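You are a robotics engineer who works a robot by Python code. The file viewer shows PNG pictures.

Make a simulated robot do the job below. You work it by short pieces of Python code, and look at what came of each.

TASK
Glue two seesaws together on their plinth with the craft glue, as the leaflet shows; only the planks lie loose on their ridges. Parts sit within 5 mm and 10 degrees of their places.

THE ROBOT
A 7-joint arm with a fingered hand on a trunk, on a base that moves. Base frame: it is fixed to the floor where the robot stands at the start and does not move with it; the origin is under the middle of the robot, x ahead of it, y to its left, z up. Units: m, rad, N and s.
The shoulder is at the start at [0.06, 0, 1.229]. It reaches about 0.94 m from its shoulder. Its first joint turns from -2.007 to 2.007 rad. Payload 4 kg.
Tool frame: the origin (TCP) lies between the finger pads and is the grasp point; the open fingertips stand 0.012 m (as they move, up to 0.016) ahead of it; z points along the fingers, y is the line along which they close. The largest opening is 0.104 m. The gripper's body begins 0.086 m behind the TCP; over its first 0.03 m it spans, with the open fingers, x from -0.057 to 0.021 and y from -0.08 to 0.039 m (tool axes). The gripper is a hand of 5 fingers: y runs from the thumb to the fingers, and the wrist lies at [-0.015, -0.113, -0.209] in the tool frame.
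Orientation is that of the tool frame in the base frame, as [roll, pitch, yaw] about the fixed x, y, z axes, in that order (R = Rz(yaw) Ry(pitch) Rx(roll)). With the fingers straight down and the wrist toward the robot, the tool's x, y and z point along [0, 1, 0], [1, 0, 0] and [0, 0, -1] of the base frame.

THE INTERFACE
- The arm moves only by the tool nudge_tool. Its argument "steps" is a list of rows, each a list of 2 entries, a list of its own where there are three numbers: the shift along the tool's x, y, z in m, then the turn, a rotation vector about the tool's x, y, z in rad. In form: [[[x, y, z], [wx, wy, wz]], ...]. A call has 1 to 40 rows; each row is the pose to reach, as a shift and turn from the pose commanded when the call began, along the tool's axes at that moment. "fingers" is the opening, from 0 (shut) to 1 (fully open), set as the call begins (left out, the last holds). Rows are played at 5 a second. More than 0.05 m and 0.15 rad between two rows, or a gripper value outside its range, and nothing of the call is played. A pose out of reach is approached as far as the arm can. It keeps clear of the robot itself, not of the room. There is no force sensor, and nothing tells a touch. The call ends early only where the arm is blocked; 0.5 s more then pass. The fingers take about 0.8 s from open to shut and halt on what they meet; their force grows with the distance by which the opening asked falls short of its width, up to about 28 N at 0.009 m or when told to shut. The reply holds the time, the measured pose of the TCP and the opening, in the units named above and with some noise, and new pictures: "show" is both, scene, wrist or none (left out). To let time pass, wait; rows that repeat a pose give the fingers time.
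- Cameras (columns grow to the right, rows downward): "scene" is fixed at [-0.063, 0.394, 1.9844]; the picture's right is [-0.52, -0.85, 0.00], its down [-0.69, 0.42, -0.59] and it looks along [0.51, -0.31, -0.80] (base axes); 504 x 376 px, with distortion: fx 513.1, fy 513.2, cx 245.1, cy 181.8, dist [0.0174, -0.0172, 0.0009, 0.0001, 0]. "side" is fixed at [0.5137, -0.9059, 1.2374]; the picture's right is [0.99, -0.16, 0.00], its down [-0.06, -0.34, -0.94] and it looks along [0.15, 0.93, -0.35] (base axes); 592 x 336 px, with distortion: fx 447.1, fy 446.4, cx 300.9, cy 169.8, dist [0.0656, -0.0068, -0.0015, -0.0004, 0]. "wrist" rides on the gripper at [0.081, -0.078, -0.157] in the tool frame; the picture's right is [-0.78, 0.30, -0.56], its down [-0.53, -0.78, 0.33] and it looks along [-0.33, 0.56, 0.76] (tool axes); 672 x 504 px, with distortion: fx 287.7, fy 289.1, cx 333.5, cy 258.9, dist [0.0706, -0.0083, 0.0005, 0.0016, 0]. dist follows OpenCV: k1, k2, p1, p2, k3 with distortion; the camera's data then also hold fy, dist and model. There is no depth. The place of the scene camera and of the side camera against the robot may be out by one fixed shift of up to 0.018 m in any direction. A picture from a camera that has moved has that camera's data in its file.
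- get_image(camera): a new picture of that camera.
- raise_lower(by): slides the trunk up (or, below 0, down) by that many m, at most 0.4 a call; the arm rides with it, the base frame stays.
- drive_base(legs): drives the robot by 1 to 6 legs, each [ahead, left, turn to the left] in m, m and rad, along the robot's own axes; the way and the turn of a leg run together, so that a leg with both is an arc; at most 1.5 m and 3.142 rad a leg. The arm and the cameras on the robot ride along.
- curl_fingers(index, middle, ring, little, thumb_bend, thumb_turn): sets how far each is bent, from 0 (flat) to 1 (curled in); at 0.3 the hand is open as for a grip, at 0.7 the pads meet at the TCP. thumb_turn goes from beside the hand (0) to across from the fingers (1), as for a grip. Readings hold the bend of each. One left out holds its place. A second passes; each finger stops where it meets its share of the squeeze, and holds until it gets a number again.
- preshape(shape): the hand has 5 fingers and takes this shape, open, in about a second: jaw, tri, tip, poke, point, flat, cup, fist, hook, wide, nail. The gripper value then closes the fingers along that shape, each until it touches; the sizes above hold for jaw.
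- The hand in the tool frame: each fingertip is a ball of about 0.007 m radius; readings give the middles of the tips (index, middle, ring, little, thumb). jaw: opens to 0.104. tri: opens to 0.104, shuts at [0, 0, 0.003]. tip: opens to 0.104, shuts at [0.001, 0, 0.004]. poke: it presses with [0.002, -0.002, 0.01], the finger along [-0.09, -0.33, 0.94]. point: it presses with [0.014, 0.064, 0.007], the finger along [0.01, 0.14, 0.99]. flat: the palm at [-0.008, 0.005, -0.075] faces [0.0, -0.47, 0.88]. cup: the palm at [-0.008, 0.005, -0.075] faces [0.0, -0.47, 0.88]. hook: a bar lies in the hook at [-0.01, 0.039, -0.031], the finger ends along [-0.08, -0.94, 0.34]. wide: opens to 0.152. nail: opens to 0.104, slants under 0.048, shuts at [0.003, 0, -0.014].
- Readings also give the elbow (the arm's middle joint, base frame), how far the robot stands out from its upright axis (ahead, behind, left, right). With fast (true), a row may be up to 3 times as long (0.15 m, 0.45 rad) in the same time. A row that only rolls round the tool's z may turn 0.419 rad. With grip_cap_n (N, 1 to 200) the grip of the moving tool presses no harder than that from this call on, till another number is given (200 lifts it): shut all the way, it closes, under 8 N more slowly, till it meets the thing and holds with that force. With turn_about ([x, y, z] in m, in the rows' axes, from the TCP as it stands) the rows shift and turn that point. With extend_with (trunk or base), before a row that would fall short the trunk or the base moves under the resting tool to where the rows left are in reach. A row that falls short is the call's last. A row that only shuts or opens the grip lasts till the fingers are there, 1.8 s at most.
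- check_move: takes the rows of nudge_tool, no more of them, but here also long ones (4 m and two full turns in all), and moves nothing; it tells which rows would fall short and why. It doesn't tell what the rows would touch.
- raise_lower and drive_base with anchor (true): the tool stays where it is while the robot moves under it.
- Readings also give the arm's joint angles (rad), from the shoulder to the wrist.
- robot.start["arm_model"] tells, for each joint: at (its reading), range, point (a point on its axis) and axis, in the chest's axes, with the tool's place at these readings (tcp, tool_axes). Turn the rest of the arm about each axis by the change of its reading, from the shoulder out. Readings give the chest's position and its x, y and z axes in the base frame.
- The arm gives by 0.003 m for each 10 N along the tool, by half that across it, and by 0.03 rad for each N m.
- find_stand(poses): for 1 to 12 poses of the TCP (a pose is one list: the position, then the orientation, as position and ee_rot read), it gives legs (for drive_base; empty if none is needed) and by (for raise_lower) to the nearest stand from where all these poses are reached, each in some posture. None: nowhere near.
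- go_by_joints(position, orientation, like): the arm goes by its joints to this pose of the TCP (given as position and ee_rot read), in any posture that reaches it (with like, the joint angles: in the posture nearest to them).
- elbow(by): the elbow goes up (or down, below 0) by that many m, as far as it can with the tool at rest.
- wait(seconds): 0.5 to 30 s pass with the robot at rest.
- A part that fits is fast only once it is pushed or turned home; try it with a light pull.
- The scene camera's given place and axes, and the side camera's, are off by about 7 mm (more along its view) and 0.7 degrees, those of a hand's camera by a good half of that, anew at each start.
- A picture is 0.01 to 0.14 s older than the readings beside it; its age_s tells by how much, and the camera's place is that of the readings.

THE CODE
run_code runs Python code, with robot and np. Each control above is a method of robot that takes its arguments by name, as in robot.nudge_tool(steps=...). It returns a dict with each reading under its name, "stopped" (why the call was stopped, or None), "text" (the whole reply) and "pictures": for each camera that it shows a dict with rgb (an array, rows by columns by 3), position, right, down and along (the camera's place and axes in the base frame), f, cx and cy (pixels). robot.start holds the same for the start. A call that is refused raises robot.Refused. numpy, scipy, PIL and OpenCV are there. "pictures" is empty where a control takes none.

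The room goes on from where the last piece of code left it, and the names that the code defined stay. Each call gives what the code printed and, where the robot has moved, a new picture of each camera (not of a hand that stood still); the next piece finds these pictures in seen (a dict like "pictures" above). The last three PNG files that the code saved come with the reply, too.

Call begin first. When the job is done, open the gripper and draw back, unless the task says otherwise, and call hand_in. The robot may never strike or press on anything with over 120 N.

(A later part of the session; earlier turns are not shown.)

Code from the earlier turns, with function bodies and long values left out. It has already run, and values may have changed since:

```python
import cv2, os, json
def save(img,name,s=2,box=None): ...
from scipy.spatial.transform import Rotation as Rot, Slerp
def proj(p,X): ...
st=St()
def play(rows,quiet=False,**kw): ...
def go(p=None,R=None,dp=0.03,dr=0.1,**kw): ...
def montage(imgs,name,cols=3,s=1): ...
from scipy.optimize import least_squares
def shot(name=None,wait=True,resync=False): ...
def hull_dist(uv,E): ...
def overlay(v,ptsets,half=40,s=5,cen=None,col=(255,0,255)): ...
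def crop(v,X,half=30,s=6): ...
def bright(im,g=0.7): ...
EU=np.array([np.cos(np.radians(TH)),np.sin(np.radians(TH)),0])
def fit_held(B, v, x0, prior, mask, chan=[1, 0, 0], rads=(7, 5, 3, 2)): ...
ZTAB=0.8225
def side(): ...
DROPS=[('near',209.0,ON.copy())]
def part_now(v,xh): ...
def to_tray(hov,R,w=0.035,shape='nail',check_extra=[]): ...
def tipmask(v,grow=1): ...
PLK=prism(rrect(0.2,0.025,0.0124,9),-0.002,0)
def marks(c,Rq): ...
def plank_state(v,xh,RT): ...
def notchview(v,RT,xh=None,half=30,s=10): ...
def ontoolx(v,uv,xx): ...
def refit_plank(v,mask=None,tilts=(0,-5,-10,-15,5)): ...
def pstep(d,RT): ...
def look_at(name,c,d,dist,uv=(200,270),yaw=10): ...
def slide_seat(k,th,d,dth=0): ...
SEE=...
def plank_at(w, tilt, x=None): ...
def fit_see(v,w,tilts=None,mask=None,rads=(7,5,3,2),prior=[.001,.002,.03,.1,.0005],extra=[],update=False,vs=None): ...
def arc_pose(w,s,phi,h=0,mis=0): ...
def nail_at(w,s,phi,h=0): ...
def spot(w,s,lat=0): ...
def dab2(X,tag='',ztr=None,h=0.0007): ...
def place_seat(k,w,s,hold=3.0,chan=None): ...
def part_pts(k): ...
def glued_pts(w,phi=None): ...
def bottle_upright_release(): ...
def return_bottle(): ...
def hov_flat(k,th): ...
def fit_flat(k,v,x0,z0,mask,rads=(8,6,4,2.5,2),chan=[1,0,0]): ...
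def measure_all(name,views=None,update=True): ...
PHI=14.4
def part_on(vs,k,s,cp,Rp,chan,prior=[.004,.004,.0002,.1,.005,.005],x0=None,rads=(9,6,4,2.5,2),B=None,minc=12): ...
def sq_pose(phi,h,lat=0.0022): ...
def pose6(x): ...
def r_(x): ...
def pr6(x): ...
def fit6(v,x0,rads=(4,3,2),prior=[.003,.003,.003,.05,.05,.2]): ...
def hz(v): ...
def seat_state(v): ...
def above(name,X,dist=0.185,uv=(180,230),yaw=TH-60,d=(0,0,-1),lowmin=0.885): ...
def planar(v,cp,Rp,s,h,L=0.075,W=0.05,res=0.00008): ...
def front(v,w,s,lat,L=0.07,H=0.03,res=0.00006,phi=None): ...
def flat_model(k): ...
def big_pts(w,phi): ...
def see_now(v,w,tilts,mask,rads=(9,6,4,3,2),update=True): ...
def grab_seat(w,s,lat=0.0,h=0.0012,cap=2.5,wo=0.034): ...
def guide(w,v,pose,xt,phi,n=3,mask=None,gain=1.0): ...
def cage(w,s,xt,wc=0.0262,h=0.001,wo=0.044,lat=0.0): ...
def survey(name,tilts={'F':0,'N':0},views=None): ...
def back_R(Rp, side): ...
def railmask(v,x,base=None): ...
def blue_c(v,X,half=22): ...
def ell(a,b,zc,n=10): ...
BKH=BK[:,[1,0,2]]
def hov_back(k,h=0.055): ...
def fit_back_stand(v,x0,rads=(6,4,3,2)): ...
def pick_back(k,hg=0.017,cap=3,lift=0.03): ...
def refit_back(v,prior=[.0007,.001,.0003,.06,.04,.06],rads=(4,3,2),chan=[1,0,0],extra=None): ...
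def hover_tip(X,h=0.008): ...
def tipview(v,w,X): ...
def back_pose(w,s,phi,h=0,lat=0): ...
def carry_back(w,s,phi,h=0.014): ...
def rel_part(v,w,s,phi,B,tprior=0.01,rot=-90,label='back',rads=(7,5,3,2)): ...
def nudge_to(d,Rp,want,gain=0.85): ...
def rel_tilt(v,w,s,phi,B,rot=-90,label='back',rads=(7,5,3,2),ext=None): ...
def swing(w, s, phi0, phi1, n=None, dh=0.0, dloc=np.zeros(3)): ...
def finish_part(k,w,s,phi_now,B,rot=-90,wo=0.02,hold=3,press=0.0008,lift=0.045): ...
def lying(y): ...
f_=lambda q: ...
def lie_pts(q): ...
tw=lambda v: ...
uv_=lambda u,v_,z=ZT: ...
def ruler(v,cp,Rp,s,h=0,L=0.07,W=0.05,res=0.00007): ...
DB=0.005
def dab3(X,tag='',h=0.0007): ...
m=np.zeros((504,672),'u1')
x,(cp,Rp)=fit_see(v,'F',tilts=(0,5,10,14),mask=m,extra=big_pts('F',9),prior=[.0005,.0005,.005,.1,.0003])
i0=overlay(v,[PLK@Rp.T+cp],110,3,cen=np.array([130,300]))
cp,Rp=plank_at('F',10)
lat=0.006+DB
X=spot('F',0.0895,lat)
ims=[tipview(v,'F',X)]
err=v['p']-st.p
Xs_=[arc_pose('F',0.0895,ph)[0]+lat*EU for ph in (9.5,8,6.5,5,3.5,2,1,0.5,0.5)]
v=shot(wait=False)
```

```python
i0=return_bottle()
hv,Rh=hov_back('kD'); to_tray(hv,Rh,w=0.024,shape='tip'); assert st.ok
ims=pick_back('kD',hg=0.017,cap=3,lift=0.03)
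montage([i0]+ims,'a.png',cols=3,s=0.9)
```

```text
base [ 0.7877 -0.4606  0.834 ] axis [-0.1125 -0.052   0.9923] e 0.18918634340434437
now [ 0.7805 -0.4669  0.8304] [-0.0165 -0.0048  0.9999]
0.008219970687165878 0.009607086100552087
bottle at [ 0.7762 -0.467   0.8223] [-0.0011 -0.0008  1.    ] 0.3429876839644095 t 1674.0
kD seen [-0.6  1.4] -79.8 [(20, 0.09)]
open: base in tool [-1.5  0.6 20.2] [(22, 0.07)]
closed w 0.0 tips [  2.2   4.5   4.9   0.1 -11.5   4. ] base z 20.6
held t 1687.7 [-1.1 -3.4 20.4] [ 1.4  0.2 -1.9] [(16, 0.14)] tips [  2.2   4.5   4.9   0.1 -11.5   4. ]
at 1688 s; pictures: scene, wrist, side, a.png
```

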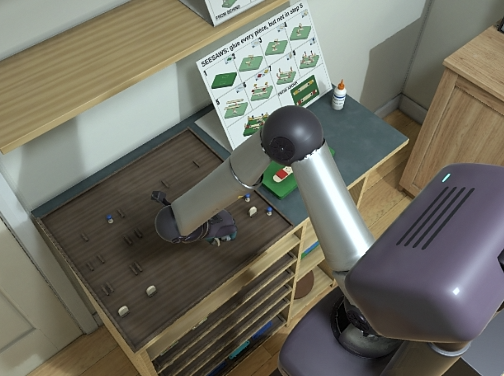

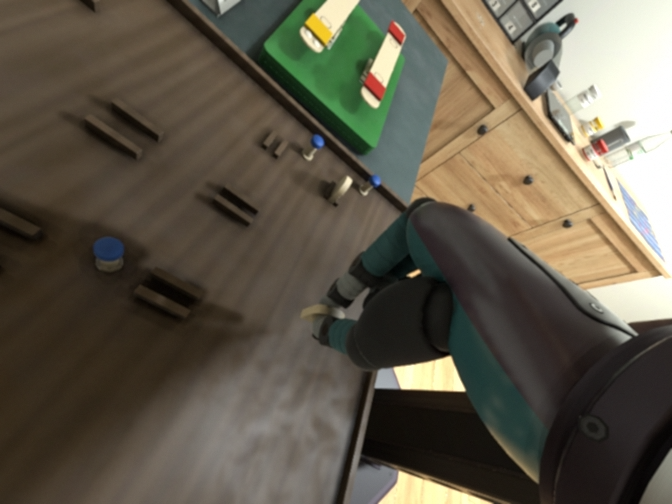

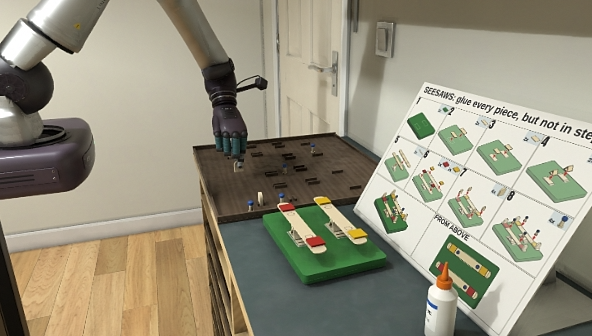

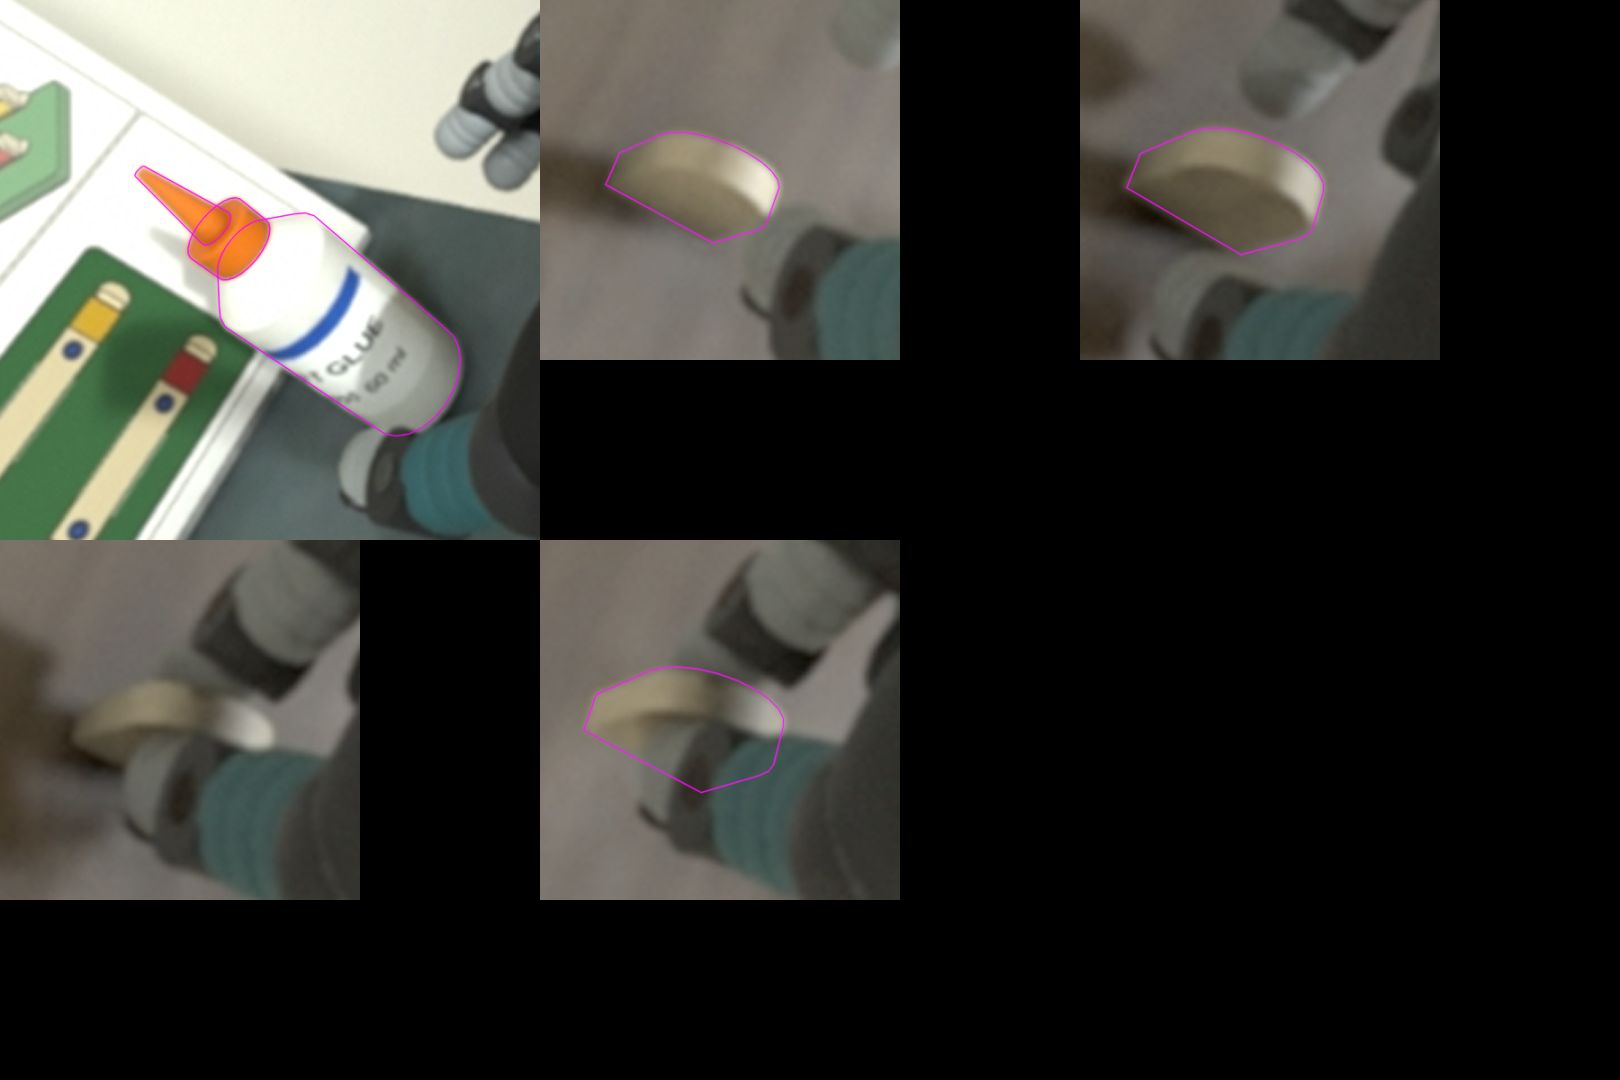

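```python
B0=np.array([0.7785,-0.4660,ZTAB])
v=shot(wait=False); im=np.mean([v['rgb']]+[robot.get_image(camera='wrist')['pictures']['wrist']['rgb'] for _ in range(1)],0); v['rgb']=im.round().astype('u1')
ims=[]; t=v['tips']; m=tipmask(v,-2)
for yw,ln in ((-8,4),(-15,4),(8,4)):
    x0=[-0.0013,(t[0,1]+t[4,1])/2-0.0165*np.radians(ln)*0+0.001,0.0204,np.radians(ln),0,np.radians(yw)]
    xh,rms,M=fit_held(BKH,v,x0,[.001,.002,.0004,.08,.05,.12],m,chan=[1,0,0],rads=(4,3,2)); print(np.round(xh[:3]*1000,1),np.degrees(xh[3:]).round(1),rms); ims.append(bright(overlay(v,[M],28,11)))
ims.append(bright(crop(v,M.mean(0),28,11))); ims.append(crop(side(),M.mean(0),20,15))
montage(ims,'a.png',cols=3)
```

```text
[-0.3  0.3 20.4] [ -3.1  -0.6 -22.3] [(24, 0.3)]
[-0.2  0.7 20.4] [ -4.5  -0.4 -22.9] [(25, 0.41)]
[-0.3  0.5 20.4] [ -3.6  -0.5 -22.3] [(25, 0.34)]
at 1688 s; pictures: a.png
```

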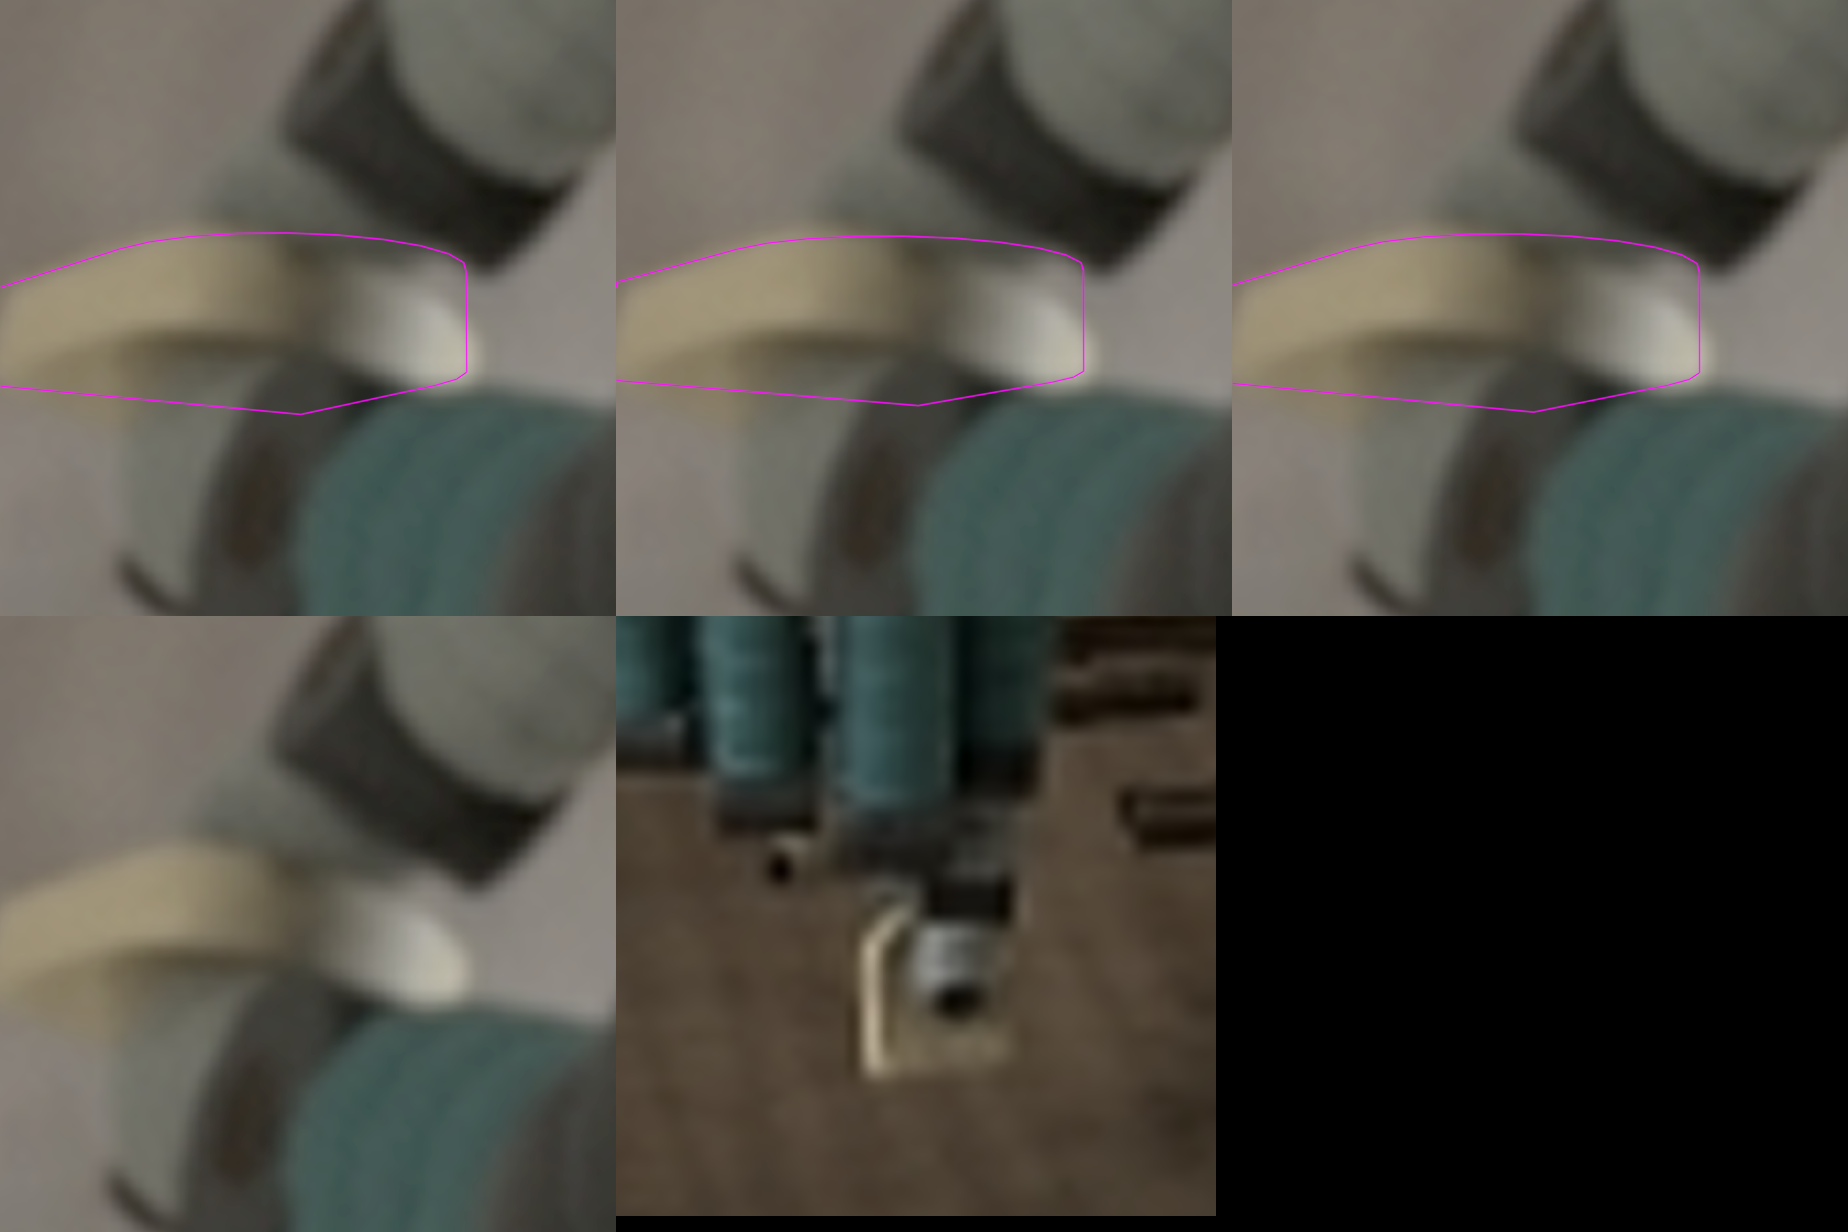

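```python
def zoom(v,x0,y0,w,h,s=18,gam=True):
    M_=np.array([[s,0,-x0*s],[0,s,-y0*s]],float); im=cv2.warpAffine(v['rgb'],M_,(w*s,h*s),flags=cv2.INTER_CUBIC)
    if gam:
        lo,hi=np.percentile(im,[1,99.8]); im=np.clip((im-lo)/(hi-lo)*255,0,255).astype('u1')
    for a in range(0,w,5): cv2.line(im,(a*s,0),(a*s,10),(255,0,255),1); cv2.putText(im,str(x0+a),(a*s+2,22),0,0.4,(255,0,255),1)
    for a in range(0,h,5): cv2.line(im,(0,a*s),(10,a*s),(255,0,255),1); cv2.putText(im,str(y0+a),(12,a*s+4),0,0.4,(255,0,255),1)
    return im
save(zoom(v,295,290,60,45,20),'a.png',1)
```

```text
at 1688 s; pictures: a.png
```

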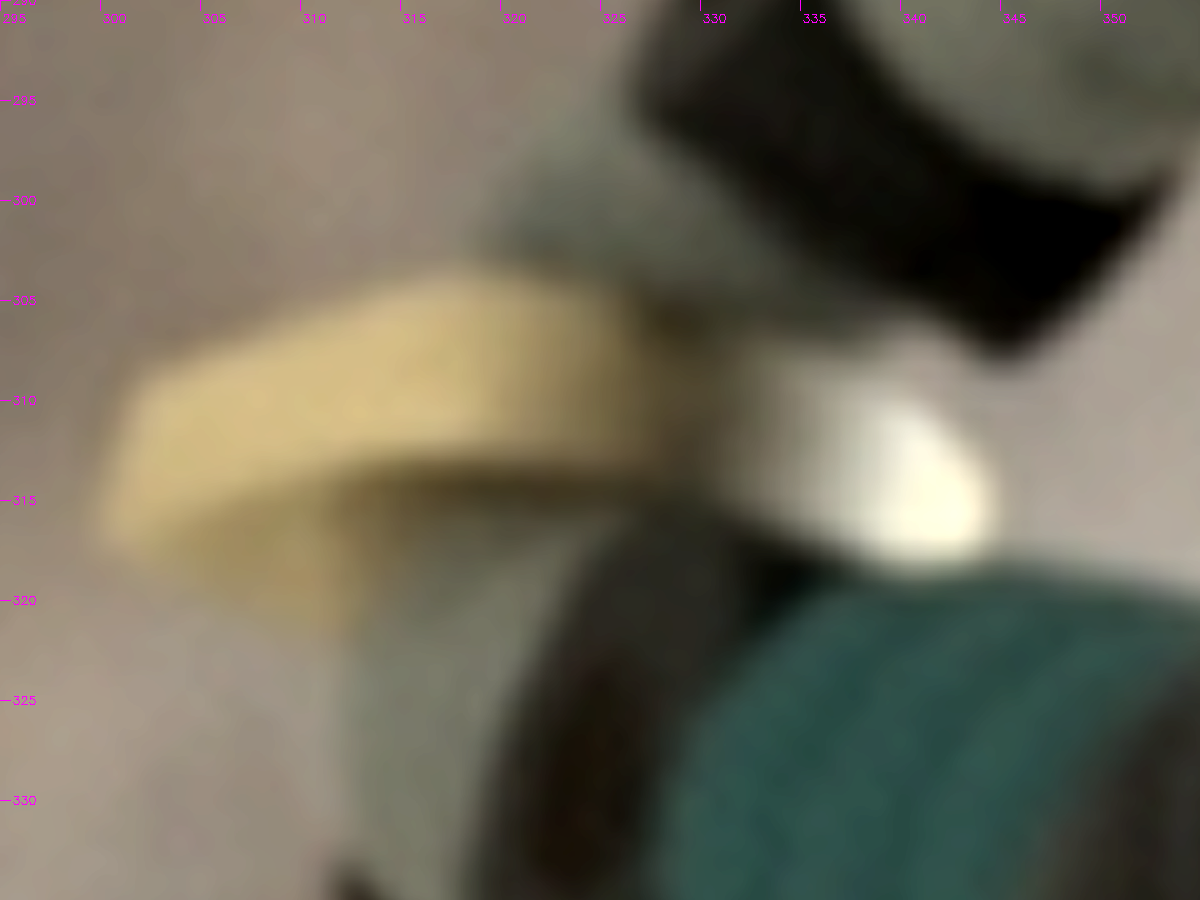

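```python
def fit_held_pts(B,v,x0,prior,E,inner=None,sub=None):
    F_=np.diag([1,-1,-1.]); x0=np.array(x0,float)
    model=lambda x,B_: (B_@(Rot.from_rotvec(x[3:6]).as_matrix()@F_).T+x[:3])@v['R'].T+v['p']
    def res(x):
        r=[hull_dist(proj(v,model(x,B)),E)]
        if inner is not None: r.append(hull_dist(proj(v,model(x,sub)),inner))
        return np.concatenate(r+[(x-x0)/np.array(prior)*0.4])
    s=least_squares(res,x0,loss='soft_l1',f_scale=0.4,x_scale=np.array(prior)); return s.x,np.round(res(s.x)[:-6],2),model(s.x,B)
E=np.array([(98,535),(130,388),(110,460),(250,335),(380,278),(460,262),(560,272),(640,295),(760,340),(850,365),(920,400),(970,450),(997,505),(200,590),(300,635)])/20+[295,290]
I=np.array([(200,510),(300,478),(420,462),(520,463),(620,478)])/20+[295,290]
NEAR=BKH[BKH[:,1]>0]
xh,rs,M=fit_held_pts(BKH,v,[-0.0013,-0.002,0.0204,0.07,0,-0.12],[.0015,.003,.0005,.15,.08,.15],E,I,NEAR); print(np.round(xh[:3]*1000,1),np.degrees(xh[3:]).round(1),rs)
st.xh=xh; sv=side()
montage([bright(overlay(v,[M,M[BKH[:,1]>0]],28,11)),overlay(sv,[M],20,15)],'a.png',cols=2)
```

```text
[-0.4 -2.7 20.3] [-0.5  3.1 -5.9] [-0.2   0.17  0.11 -0.    0.73  0.86  0.51 -0.03 -0.64 -0.09  0.15  0.    0.65  0.14  0.08 -0.27 -0.09 -0.35 -0.12  0.  ]
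at 1688 s; pictures: a.png
```

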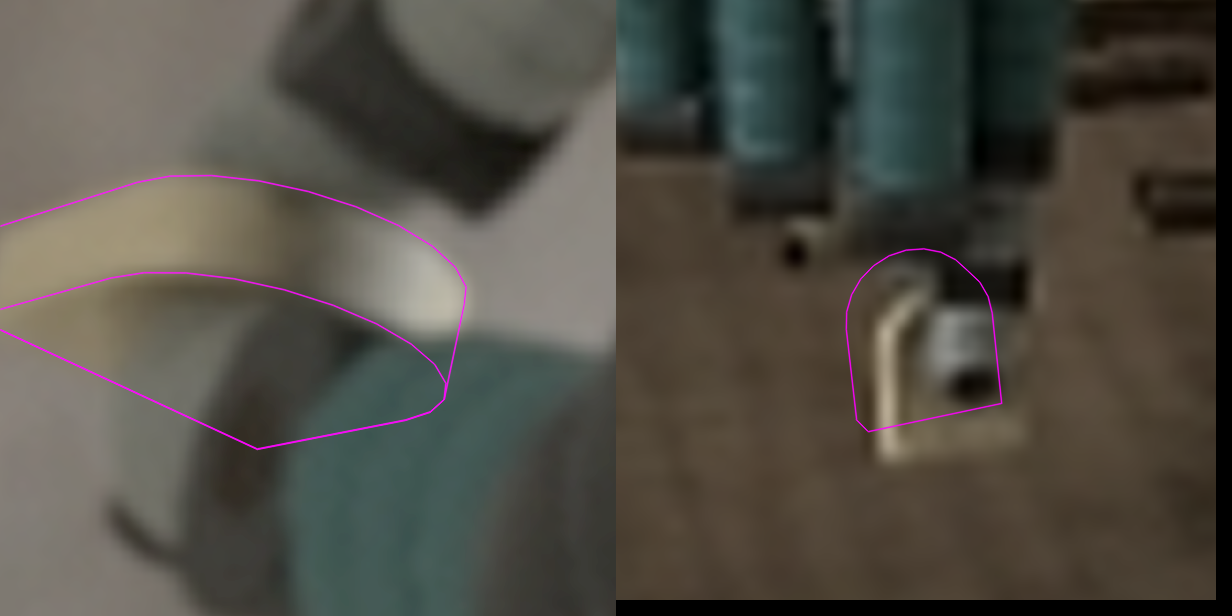

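```python
xh,rs,M=fit_held_pts(BKH,v,[-0.0013,-0.002,0.0204,0.07,0,-0.12],[.0015,.003,.0005,.15,.006,.15],E,I,NEAR); print(np.round(xh[:3]*1000,1),np.degrees(xh[3:]).round(1),rs)
st.xh=xh
v=carry_back('F',0.0905,0,h=0.024)
x,d,Rp,im=rel_tilt(v,'F',0.0905,0,BKH)
c,Rq=part_now(v,st.xh); sv=side(); cq,Rq_=plank_at('F',0)
montage([im,zoom(v,290,285,65,55,10),overlay(sv,[PLK@Rq_.T+cq,BKH@Rq.T+c],44,7)],'a.png',cols=3)
```

```text
[-0.8 -2.5 20.2] [-1.   0.  -7.1] [-0.16  0.25  0.26  0.07  0.53  0.77  0.45 -0.07 -0.71 -0.15  0.13  0.15  1.15 -0.02  0.16 -0.05 -0.15 -0.33 -0.1   0.  ]
F along 0.0 across -0.7 yaw -1.2 tilt -0.0 up -0.0 [(117, 0.08)]
   back t 1691: along -0.6 across -0.6 up 23.7 | roll 0.2 pitch 0.2 yaw 0.6
at 1691 s; pictures: scene, wrist, side, a.png
```

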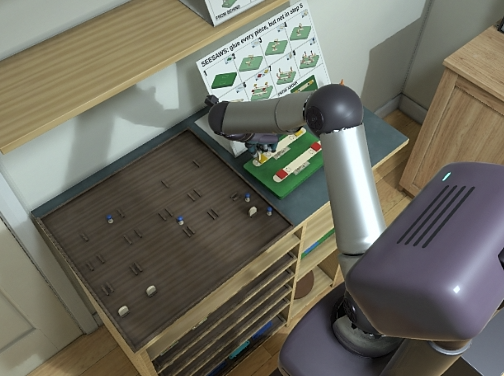

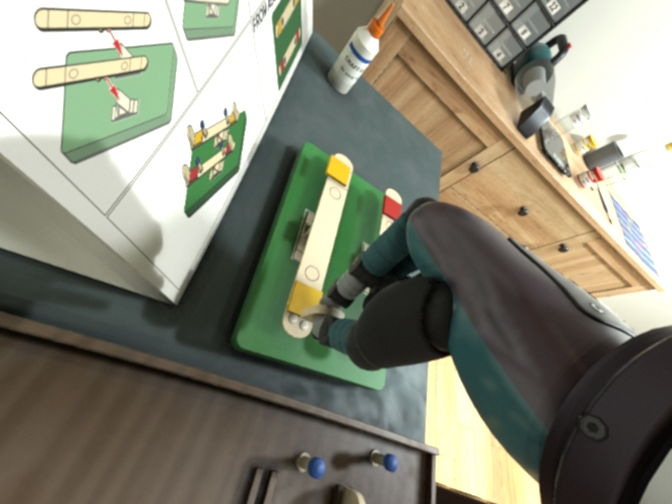

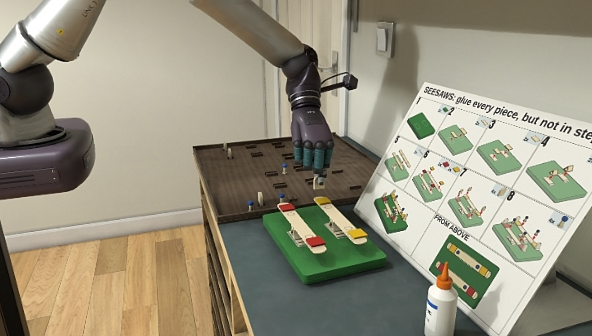

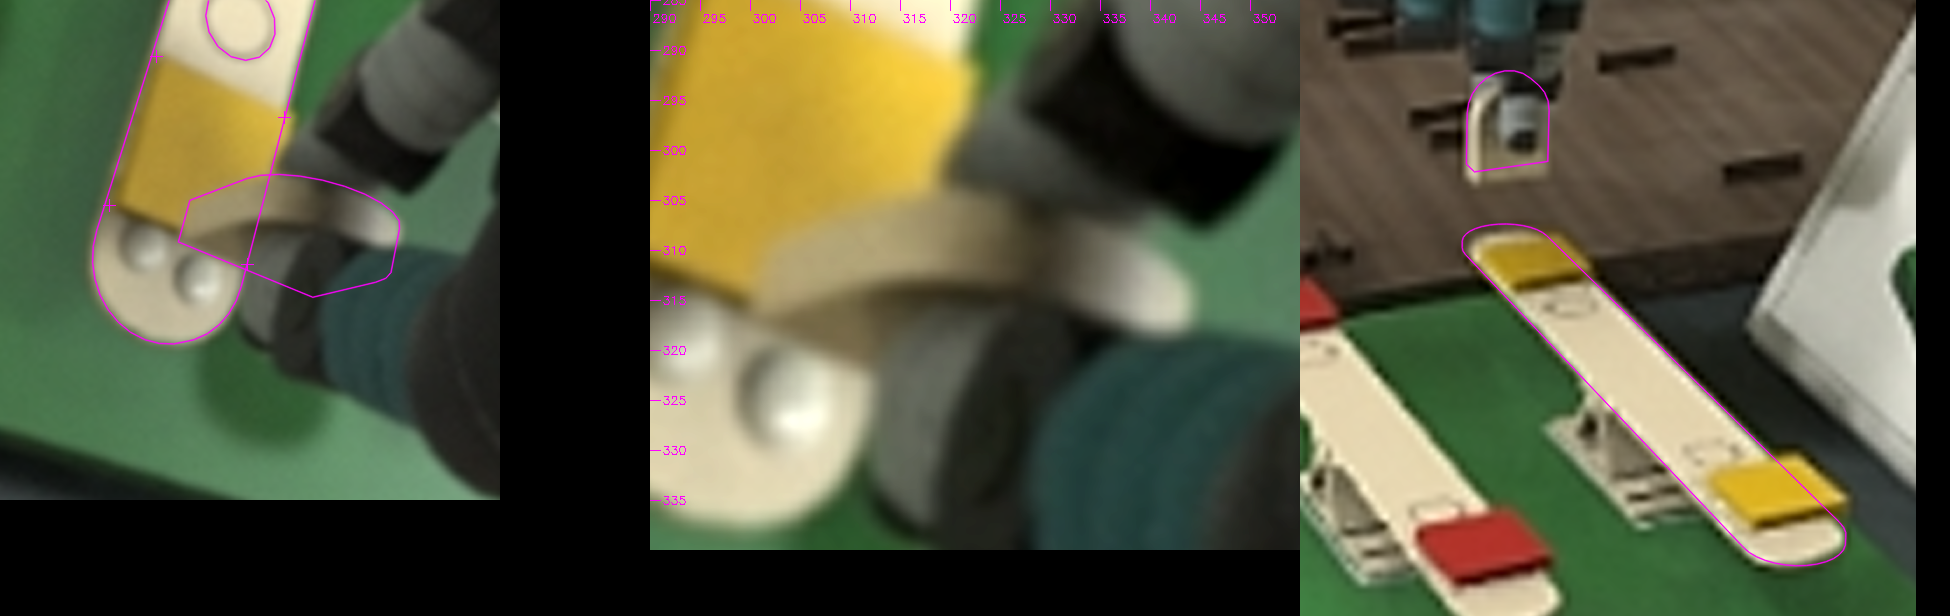

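```python
SEE['F']['x']=x.copy(); SEE['F']['x'][3:]=0
S7=0.0885
def step_to(v,w,s,phi,B,want,rot=-90,gain=0.85,d=None,Rp=None):
    if d is None: x,d,Rp,im=rel_tilt(v,w,s,phi,B,rot=rot)
    v=nudge_to(d,Rp,want,gain); x,d,Rp,im=rel_tilt(v,w,s,phi,B,rot=rot); return v,x,d,Rp,im
d=d+[0.0905-S7,0,0]
v,x,d,Rp,i1=step_to(v,'F',S7,0,BKH,[0.0015,0,0.0065],d=d,Rp=Rp)
v,x,d,Rp,i2=step_to(v,'F',S7,0,BKH,[0.0012,0,0.002],d=d,Rp=Rp)
montage([i1,i2,zoom(v,290,285,65,55,10)],'a.png',cols=3)
```

```text
F along 1.1 across -1.2 yaw -1.7 tilt 0.2 up -0.0 [(99, 0.11)]
   back t 1693: along 2.2 across -1.5 up 5.9 | roll 0.2 pitch 0.4 yaw 1.0
F along 0.5 across -0.6 yaw -1.6 tilt 0.2 up -0.5 [(89, 0.11)]
   back t 1693: along 1.1 across 0.1 up 2.4 | roll 0.1 pitch 0.3 yaw 1.0
at 1693 s; pictures: scene, wrist, side, a.png
```

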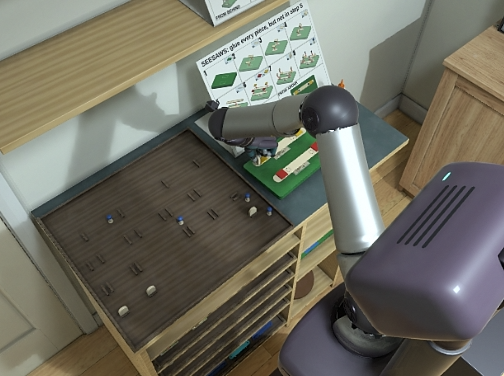

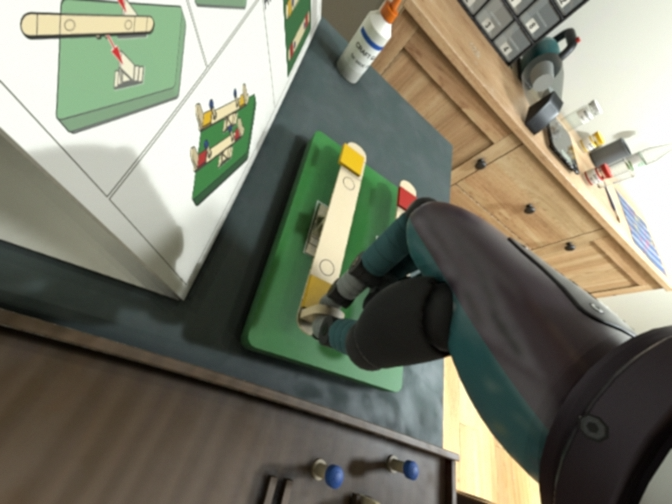

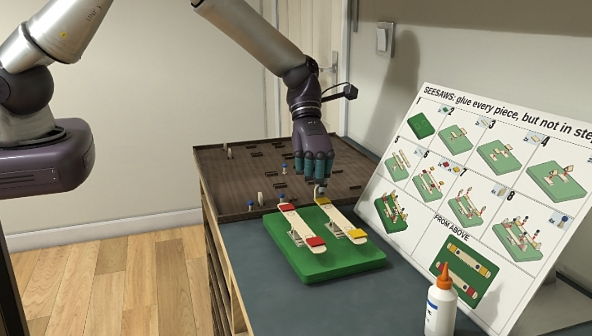

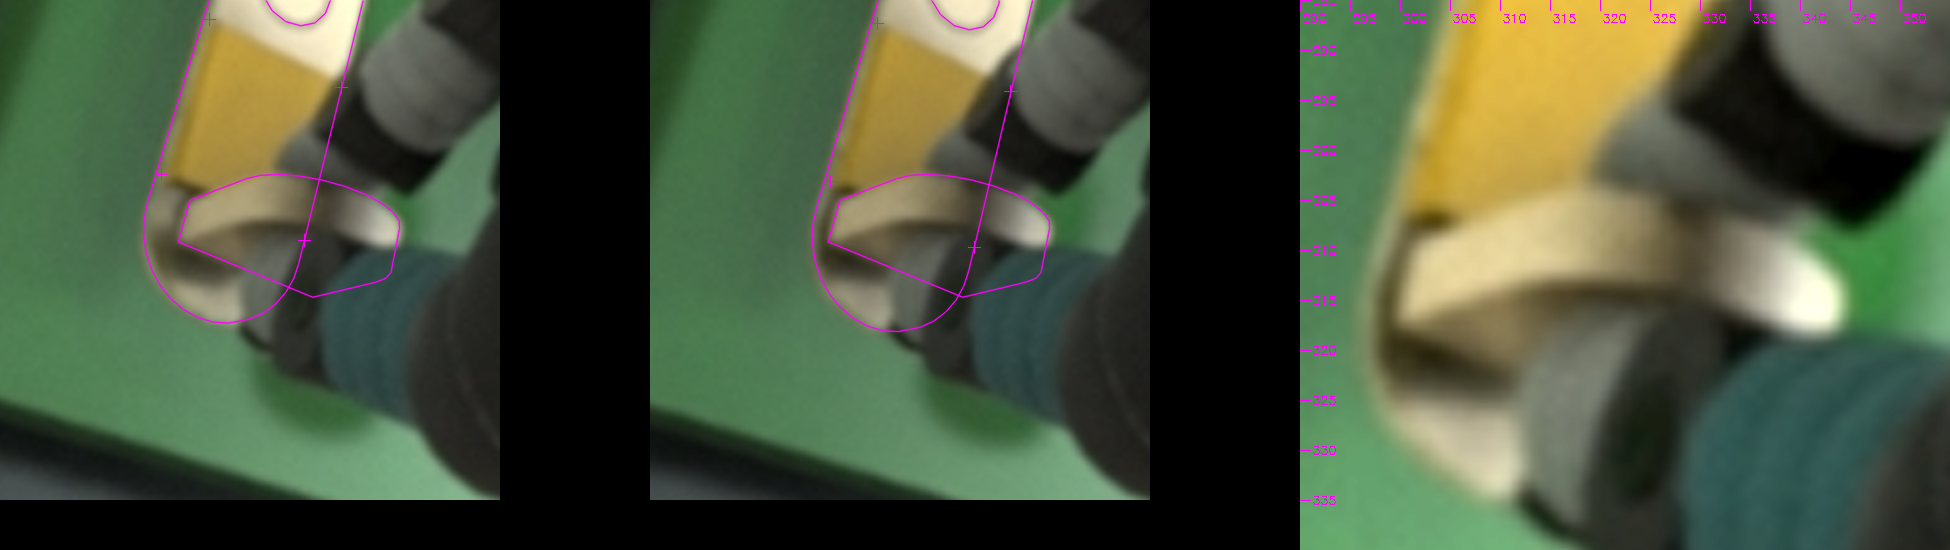

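```python
def swing2(w,phi0,phi1,d0=np.zeros(3),d1=np.zeros(3),step=2.5):
    c0,R0=plank_at(w,phi0); p0,Rh=st.p+R0@np.array(d0),st.R.copy(); poses=[(p0,Rh)] if np.any(d0) else []
    n=max(1,int(np.ceil(abs(phi1-phi0)/step)))
    for f in np.linspace(0,1,n+1)[1:]:
        c1,R1=plank_at(w,phi0+(phi1-phi0)*f); D=R1@R0.T; poses.append((c1+D@(p0-c0)+R1@np.array(d1)*f,D@Rh))
    return play(poses,quiet=True)
swing2('F',0,-0.9*PHI,d0=[-0.0003,0,-0.002]); v=shot(wait=False)
x,d,Rp,i1=rel_tilt(v,'F',S7,-0.9*PHI,BKH)
c,Rq=part_now(v,st.xh); X,Rp_=arc_pose('F',S7,-PHI); print('over rest',Rp_.T@(c-X)*1000)
sv=side(); cq,Rq_=plank_at('F',-0.9*PHI)
montage([i1,zoom(v,290,285,65,55,10),overlay(sv,[PLK@Rq_.T+cq,BKH@Rq.T+c],44,7)],'a.png',cols=3)
```

```text
F along 0.1 across -1.0 yaw -1.3 tilt -12.7 up -0.5 [(90, 0.14)]
   back t 1695: along 1.7 across 1.1 up 1.6 | roll -0.0 pitch 0.2 yaw 0.5
over rest [ 1.7996 -0.9086  3.7453]
at 1695 s; pictures: scene, wrist, side, a.png
```

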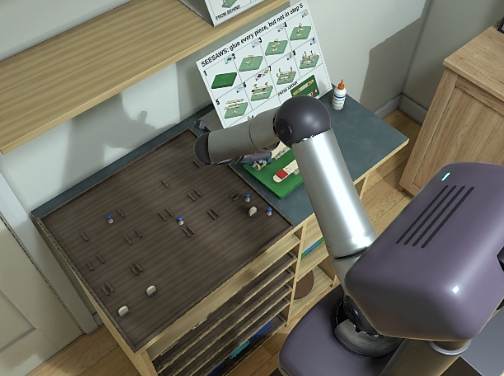

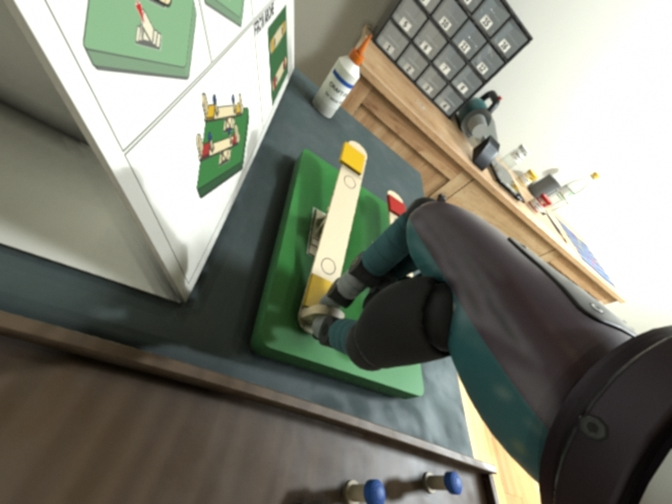

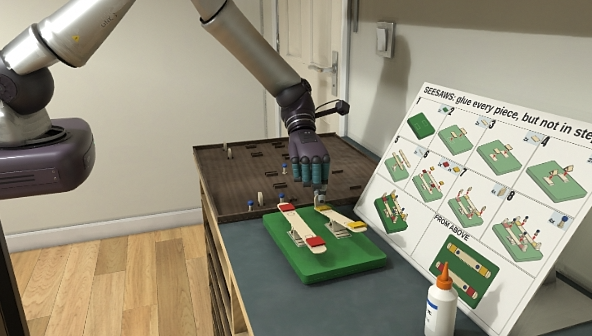

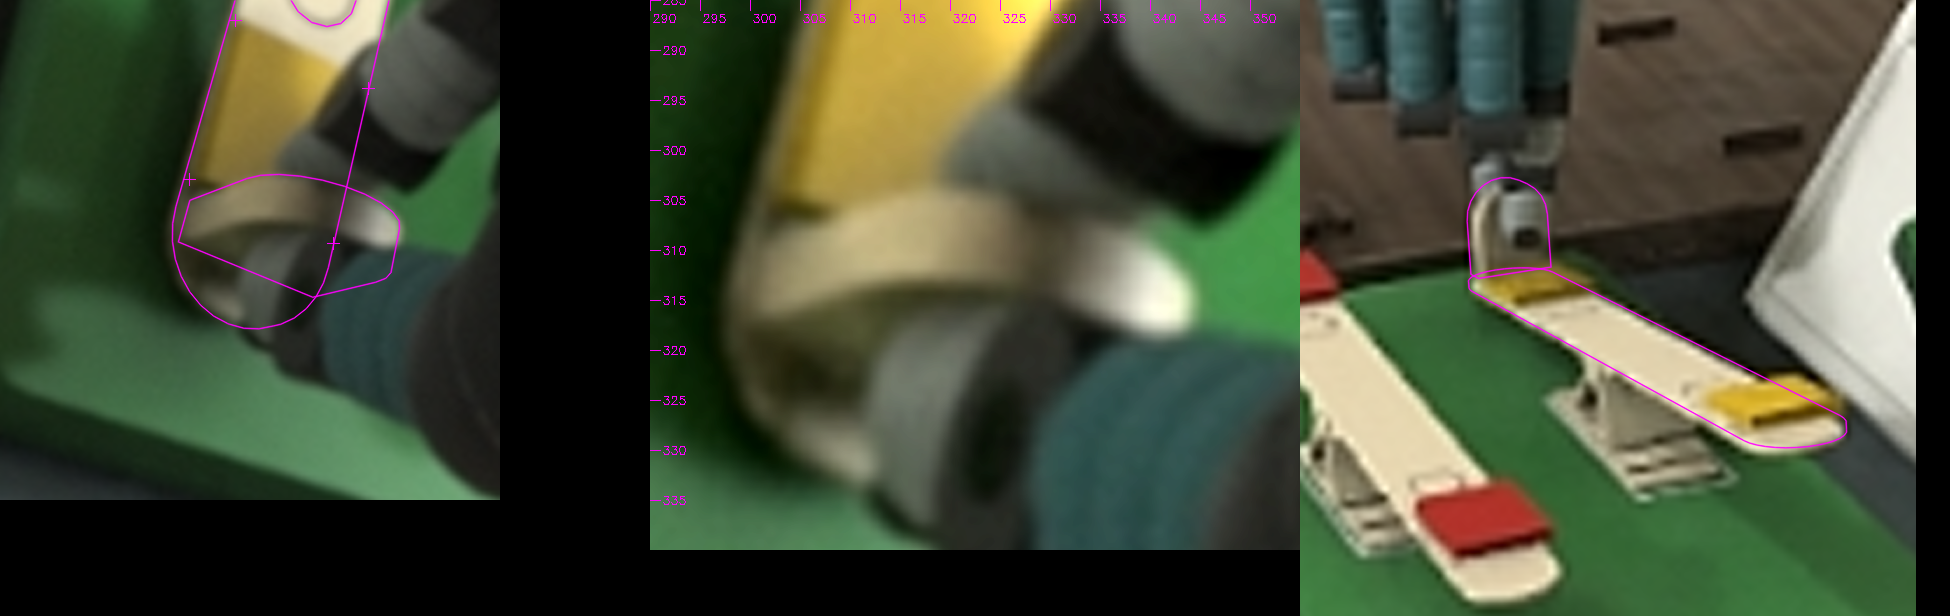

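```python
e0=(v['p']-st.p)@Rp[:,2]
swing2('F',-0.9*PHI,-PHI,d1=[-0.0011,0.0007,-0.0015]); v=shot(wait=False)
x,d,Rp,i1=rel_tilt(v,'F',S7,-PHI,BKH); c,Rq=part_now(v,st.xh); print('over rest',Rp_.T@(c-X)*1000,'err',e0*1000,(v['p']-st.p)@Rp[:,2]*1000, v['tips'][[0,4]].ravel()*1000)
h1=(Rp_.T@(c-X))[2]
go(st.p-Rp_[:,2]*(max(h1,0)+0.0008),quiet=True); v=shot(wait=False)
x,d,Rp,i2=rel_tilt(v,'F',S7,-PHI,BKH); c,Rq=part_now(v,st.xh); print('over rest',Rp_.T@(c-X)*1000,'err',(v['p']-st.p)@Rp[:,2]*1000, v['tips'][[0,4]].ravel()*1000)
montage([i1,i2,zoom(v,290,285,65,55,10)],'a.png',cols=3)
```

```text
F along -0.1 across -1.7 yaw -1.0 tilt -14.5 up 0.5 [(102, 0.08)]
   back t 1696: along 1.0 across 1.6 up 2.1 | roll -0.1 pitch -0.2 yaw 0.3
over rest [ 0.8027 -0.3093  2.4074] err 0.9680336049000835 3.370810618739303 [  0.5   5.3   3.4   0.1 -11.5   4. ]
F along -0.9 across 0.9 yaw 0.9 tilt -15.2 up 1.6 [(100, 0.09)]
   back t 1697: along 1.6 across 1.1 up -3.6 | roll 0.5 pitch -0.9 yaw -1.5
over rest [ 0.2752  0.5205 -3.2129] err 0.9804301201403169 [  2.7   3.1   4.    0.5 -10.4   3.5]
at 1697 s; pictures: scene, wrist, side, a.png
```

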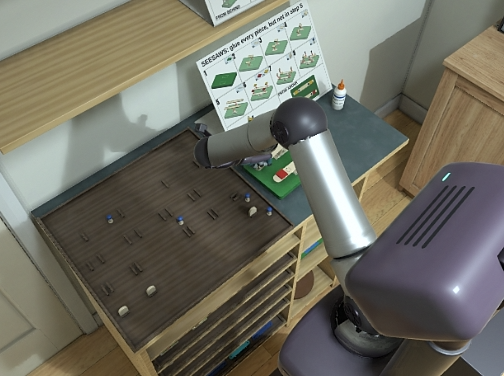

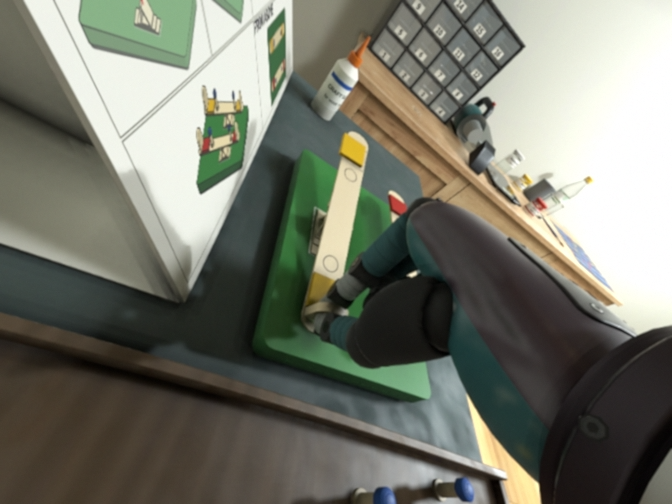

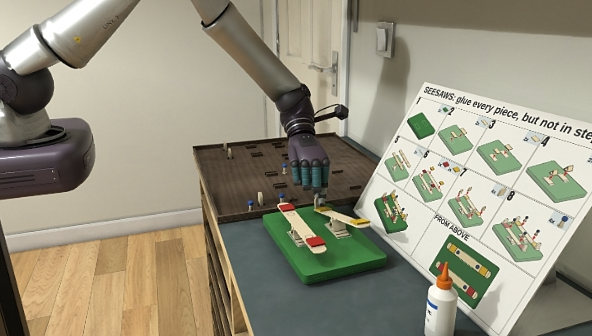

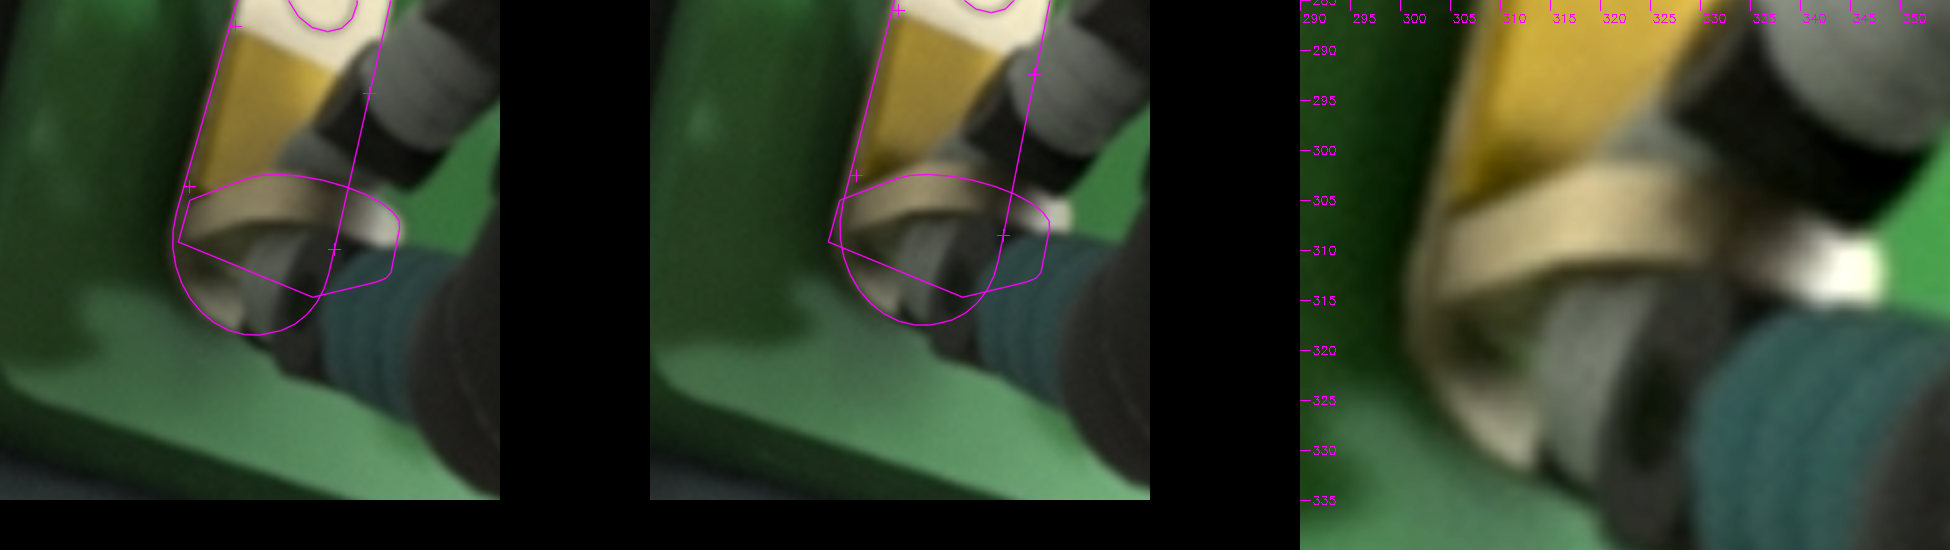

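```python
sv2=side(); cq,Rq_=plank_at('F',-PHI)
cen=proj(sv2,cq)[0]
montage([overlay(sv,[PLK@plank_at('F',-0.9*PHI)[1].T+plank_at('F',-0.9*PHI)[0]],38,12,cen=cen),overlay(sv2,[PLK@Rq_.T+cq],38,12,cen=cen)],'a.png',cols=2)
save(overlay(v,[PLK@Rq_.T+cq],115,4,cen=np.array([335,235])),'b.png',1)
```

```text
at 1697 s; pictures: a.png, b.png
```

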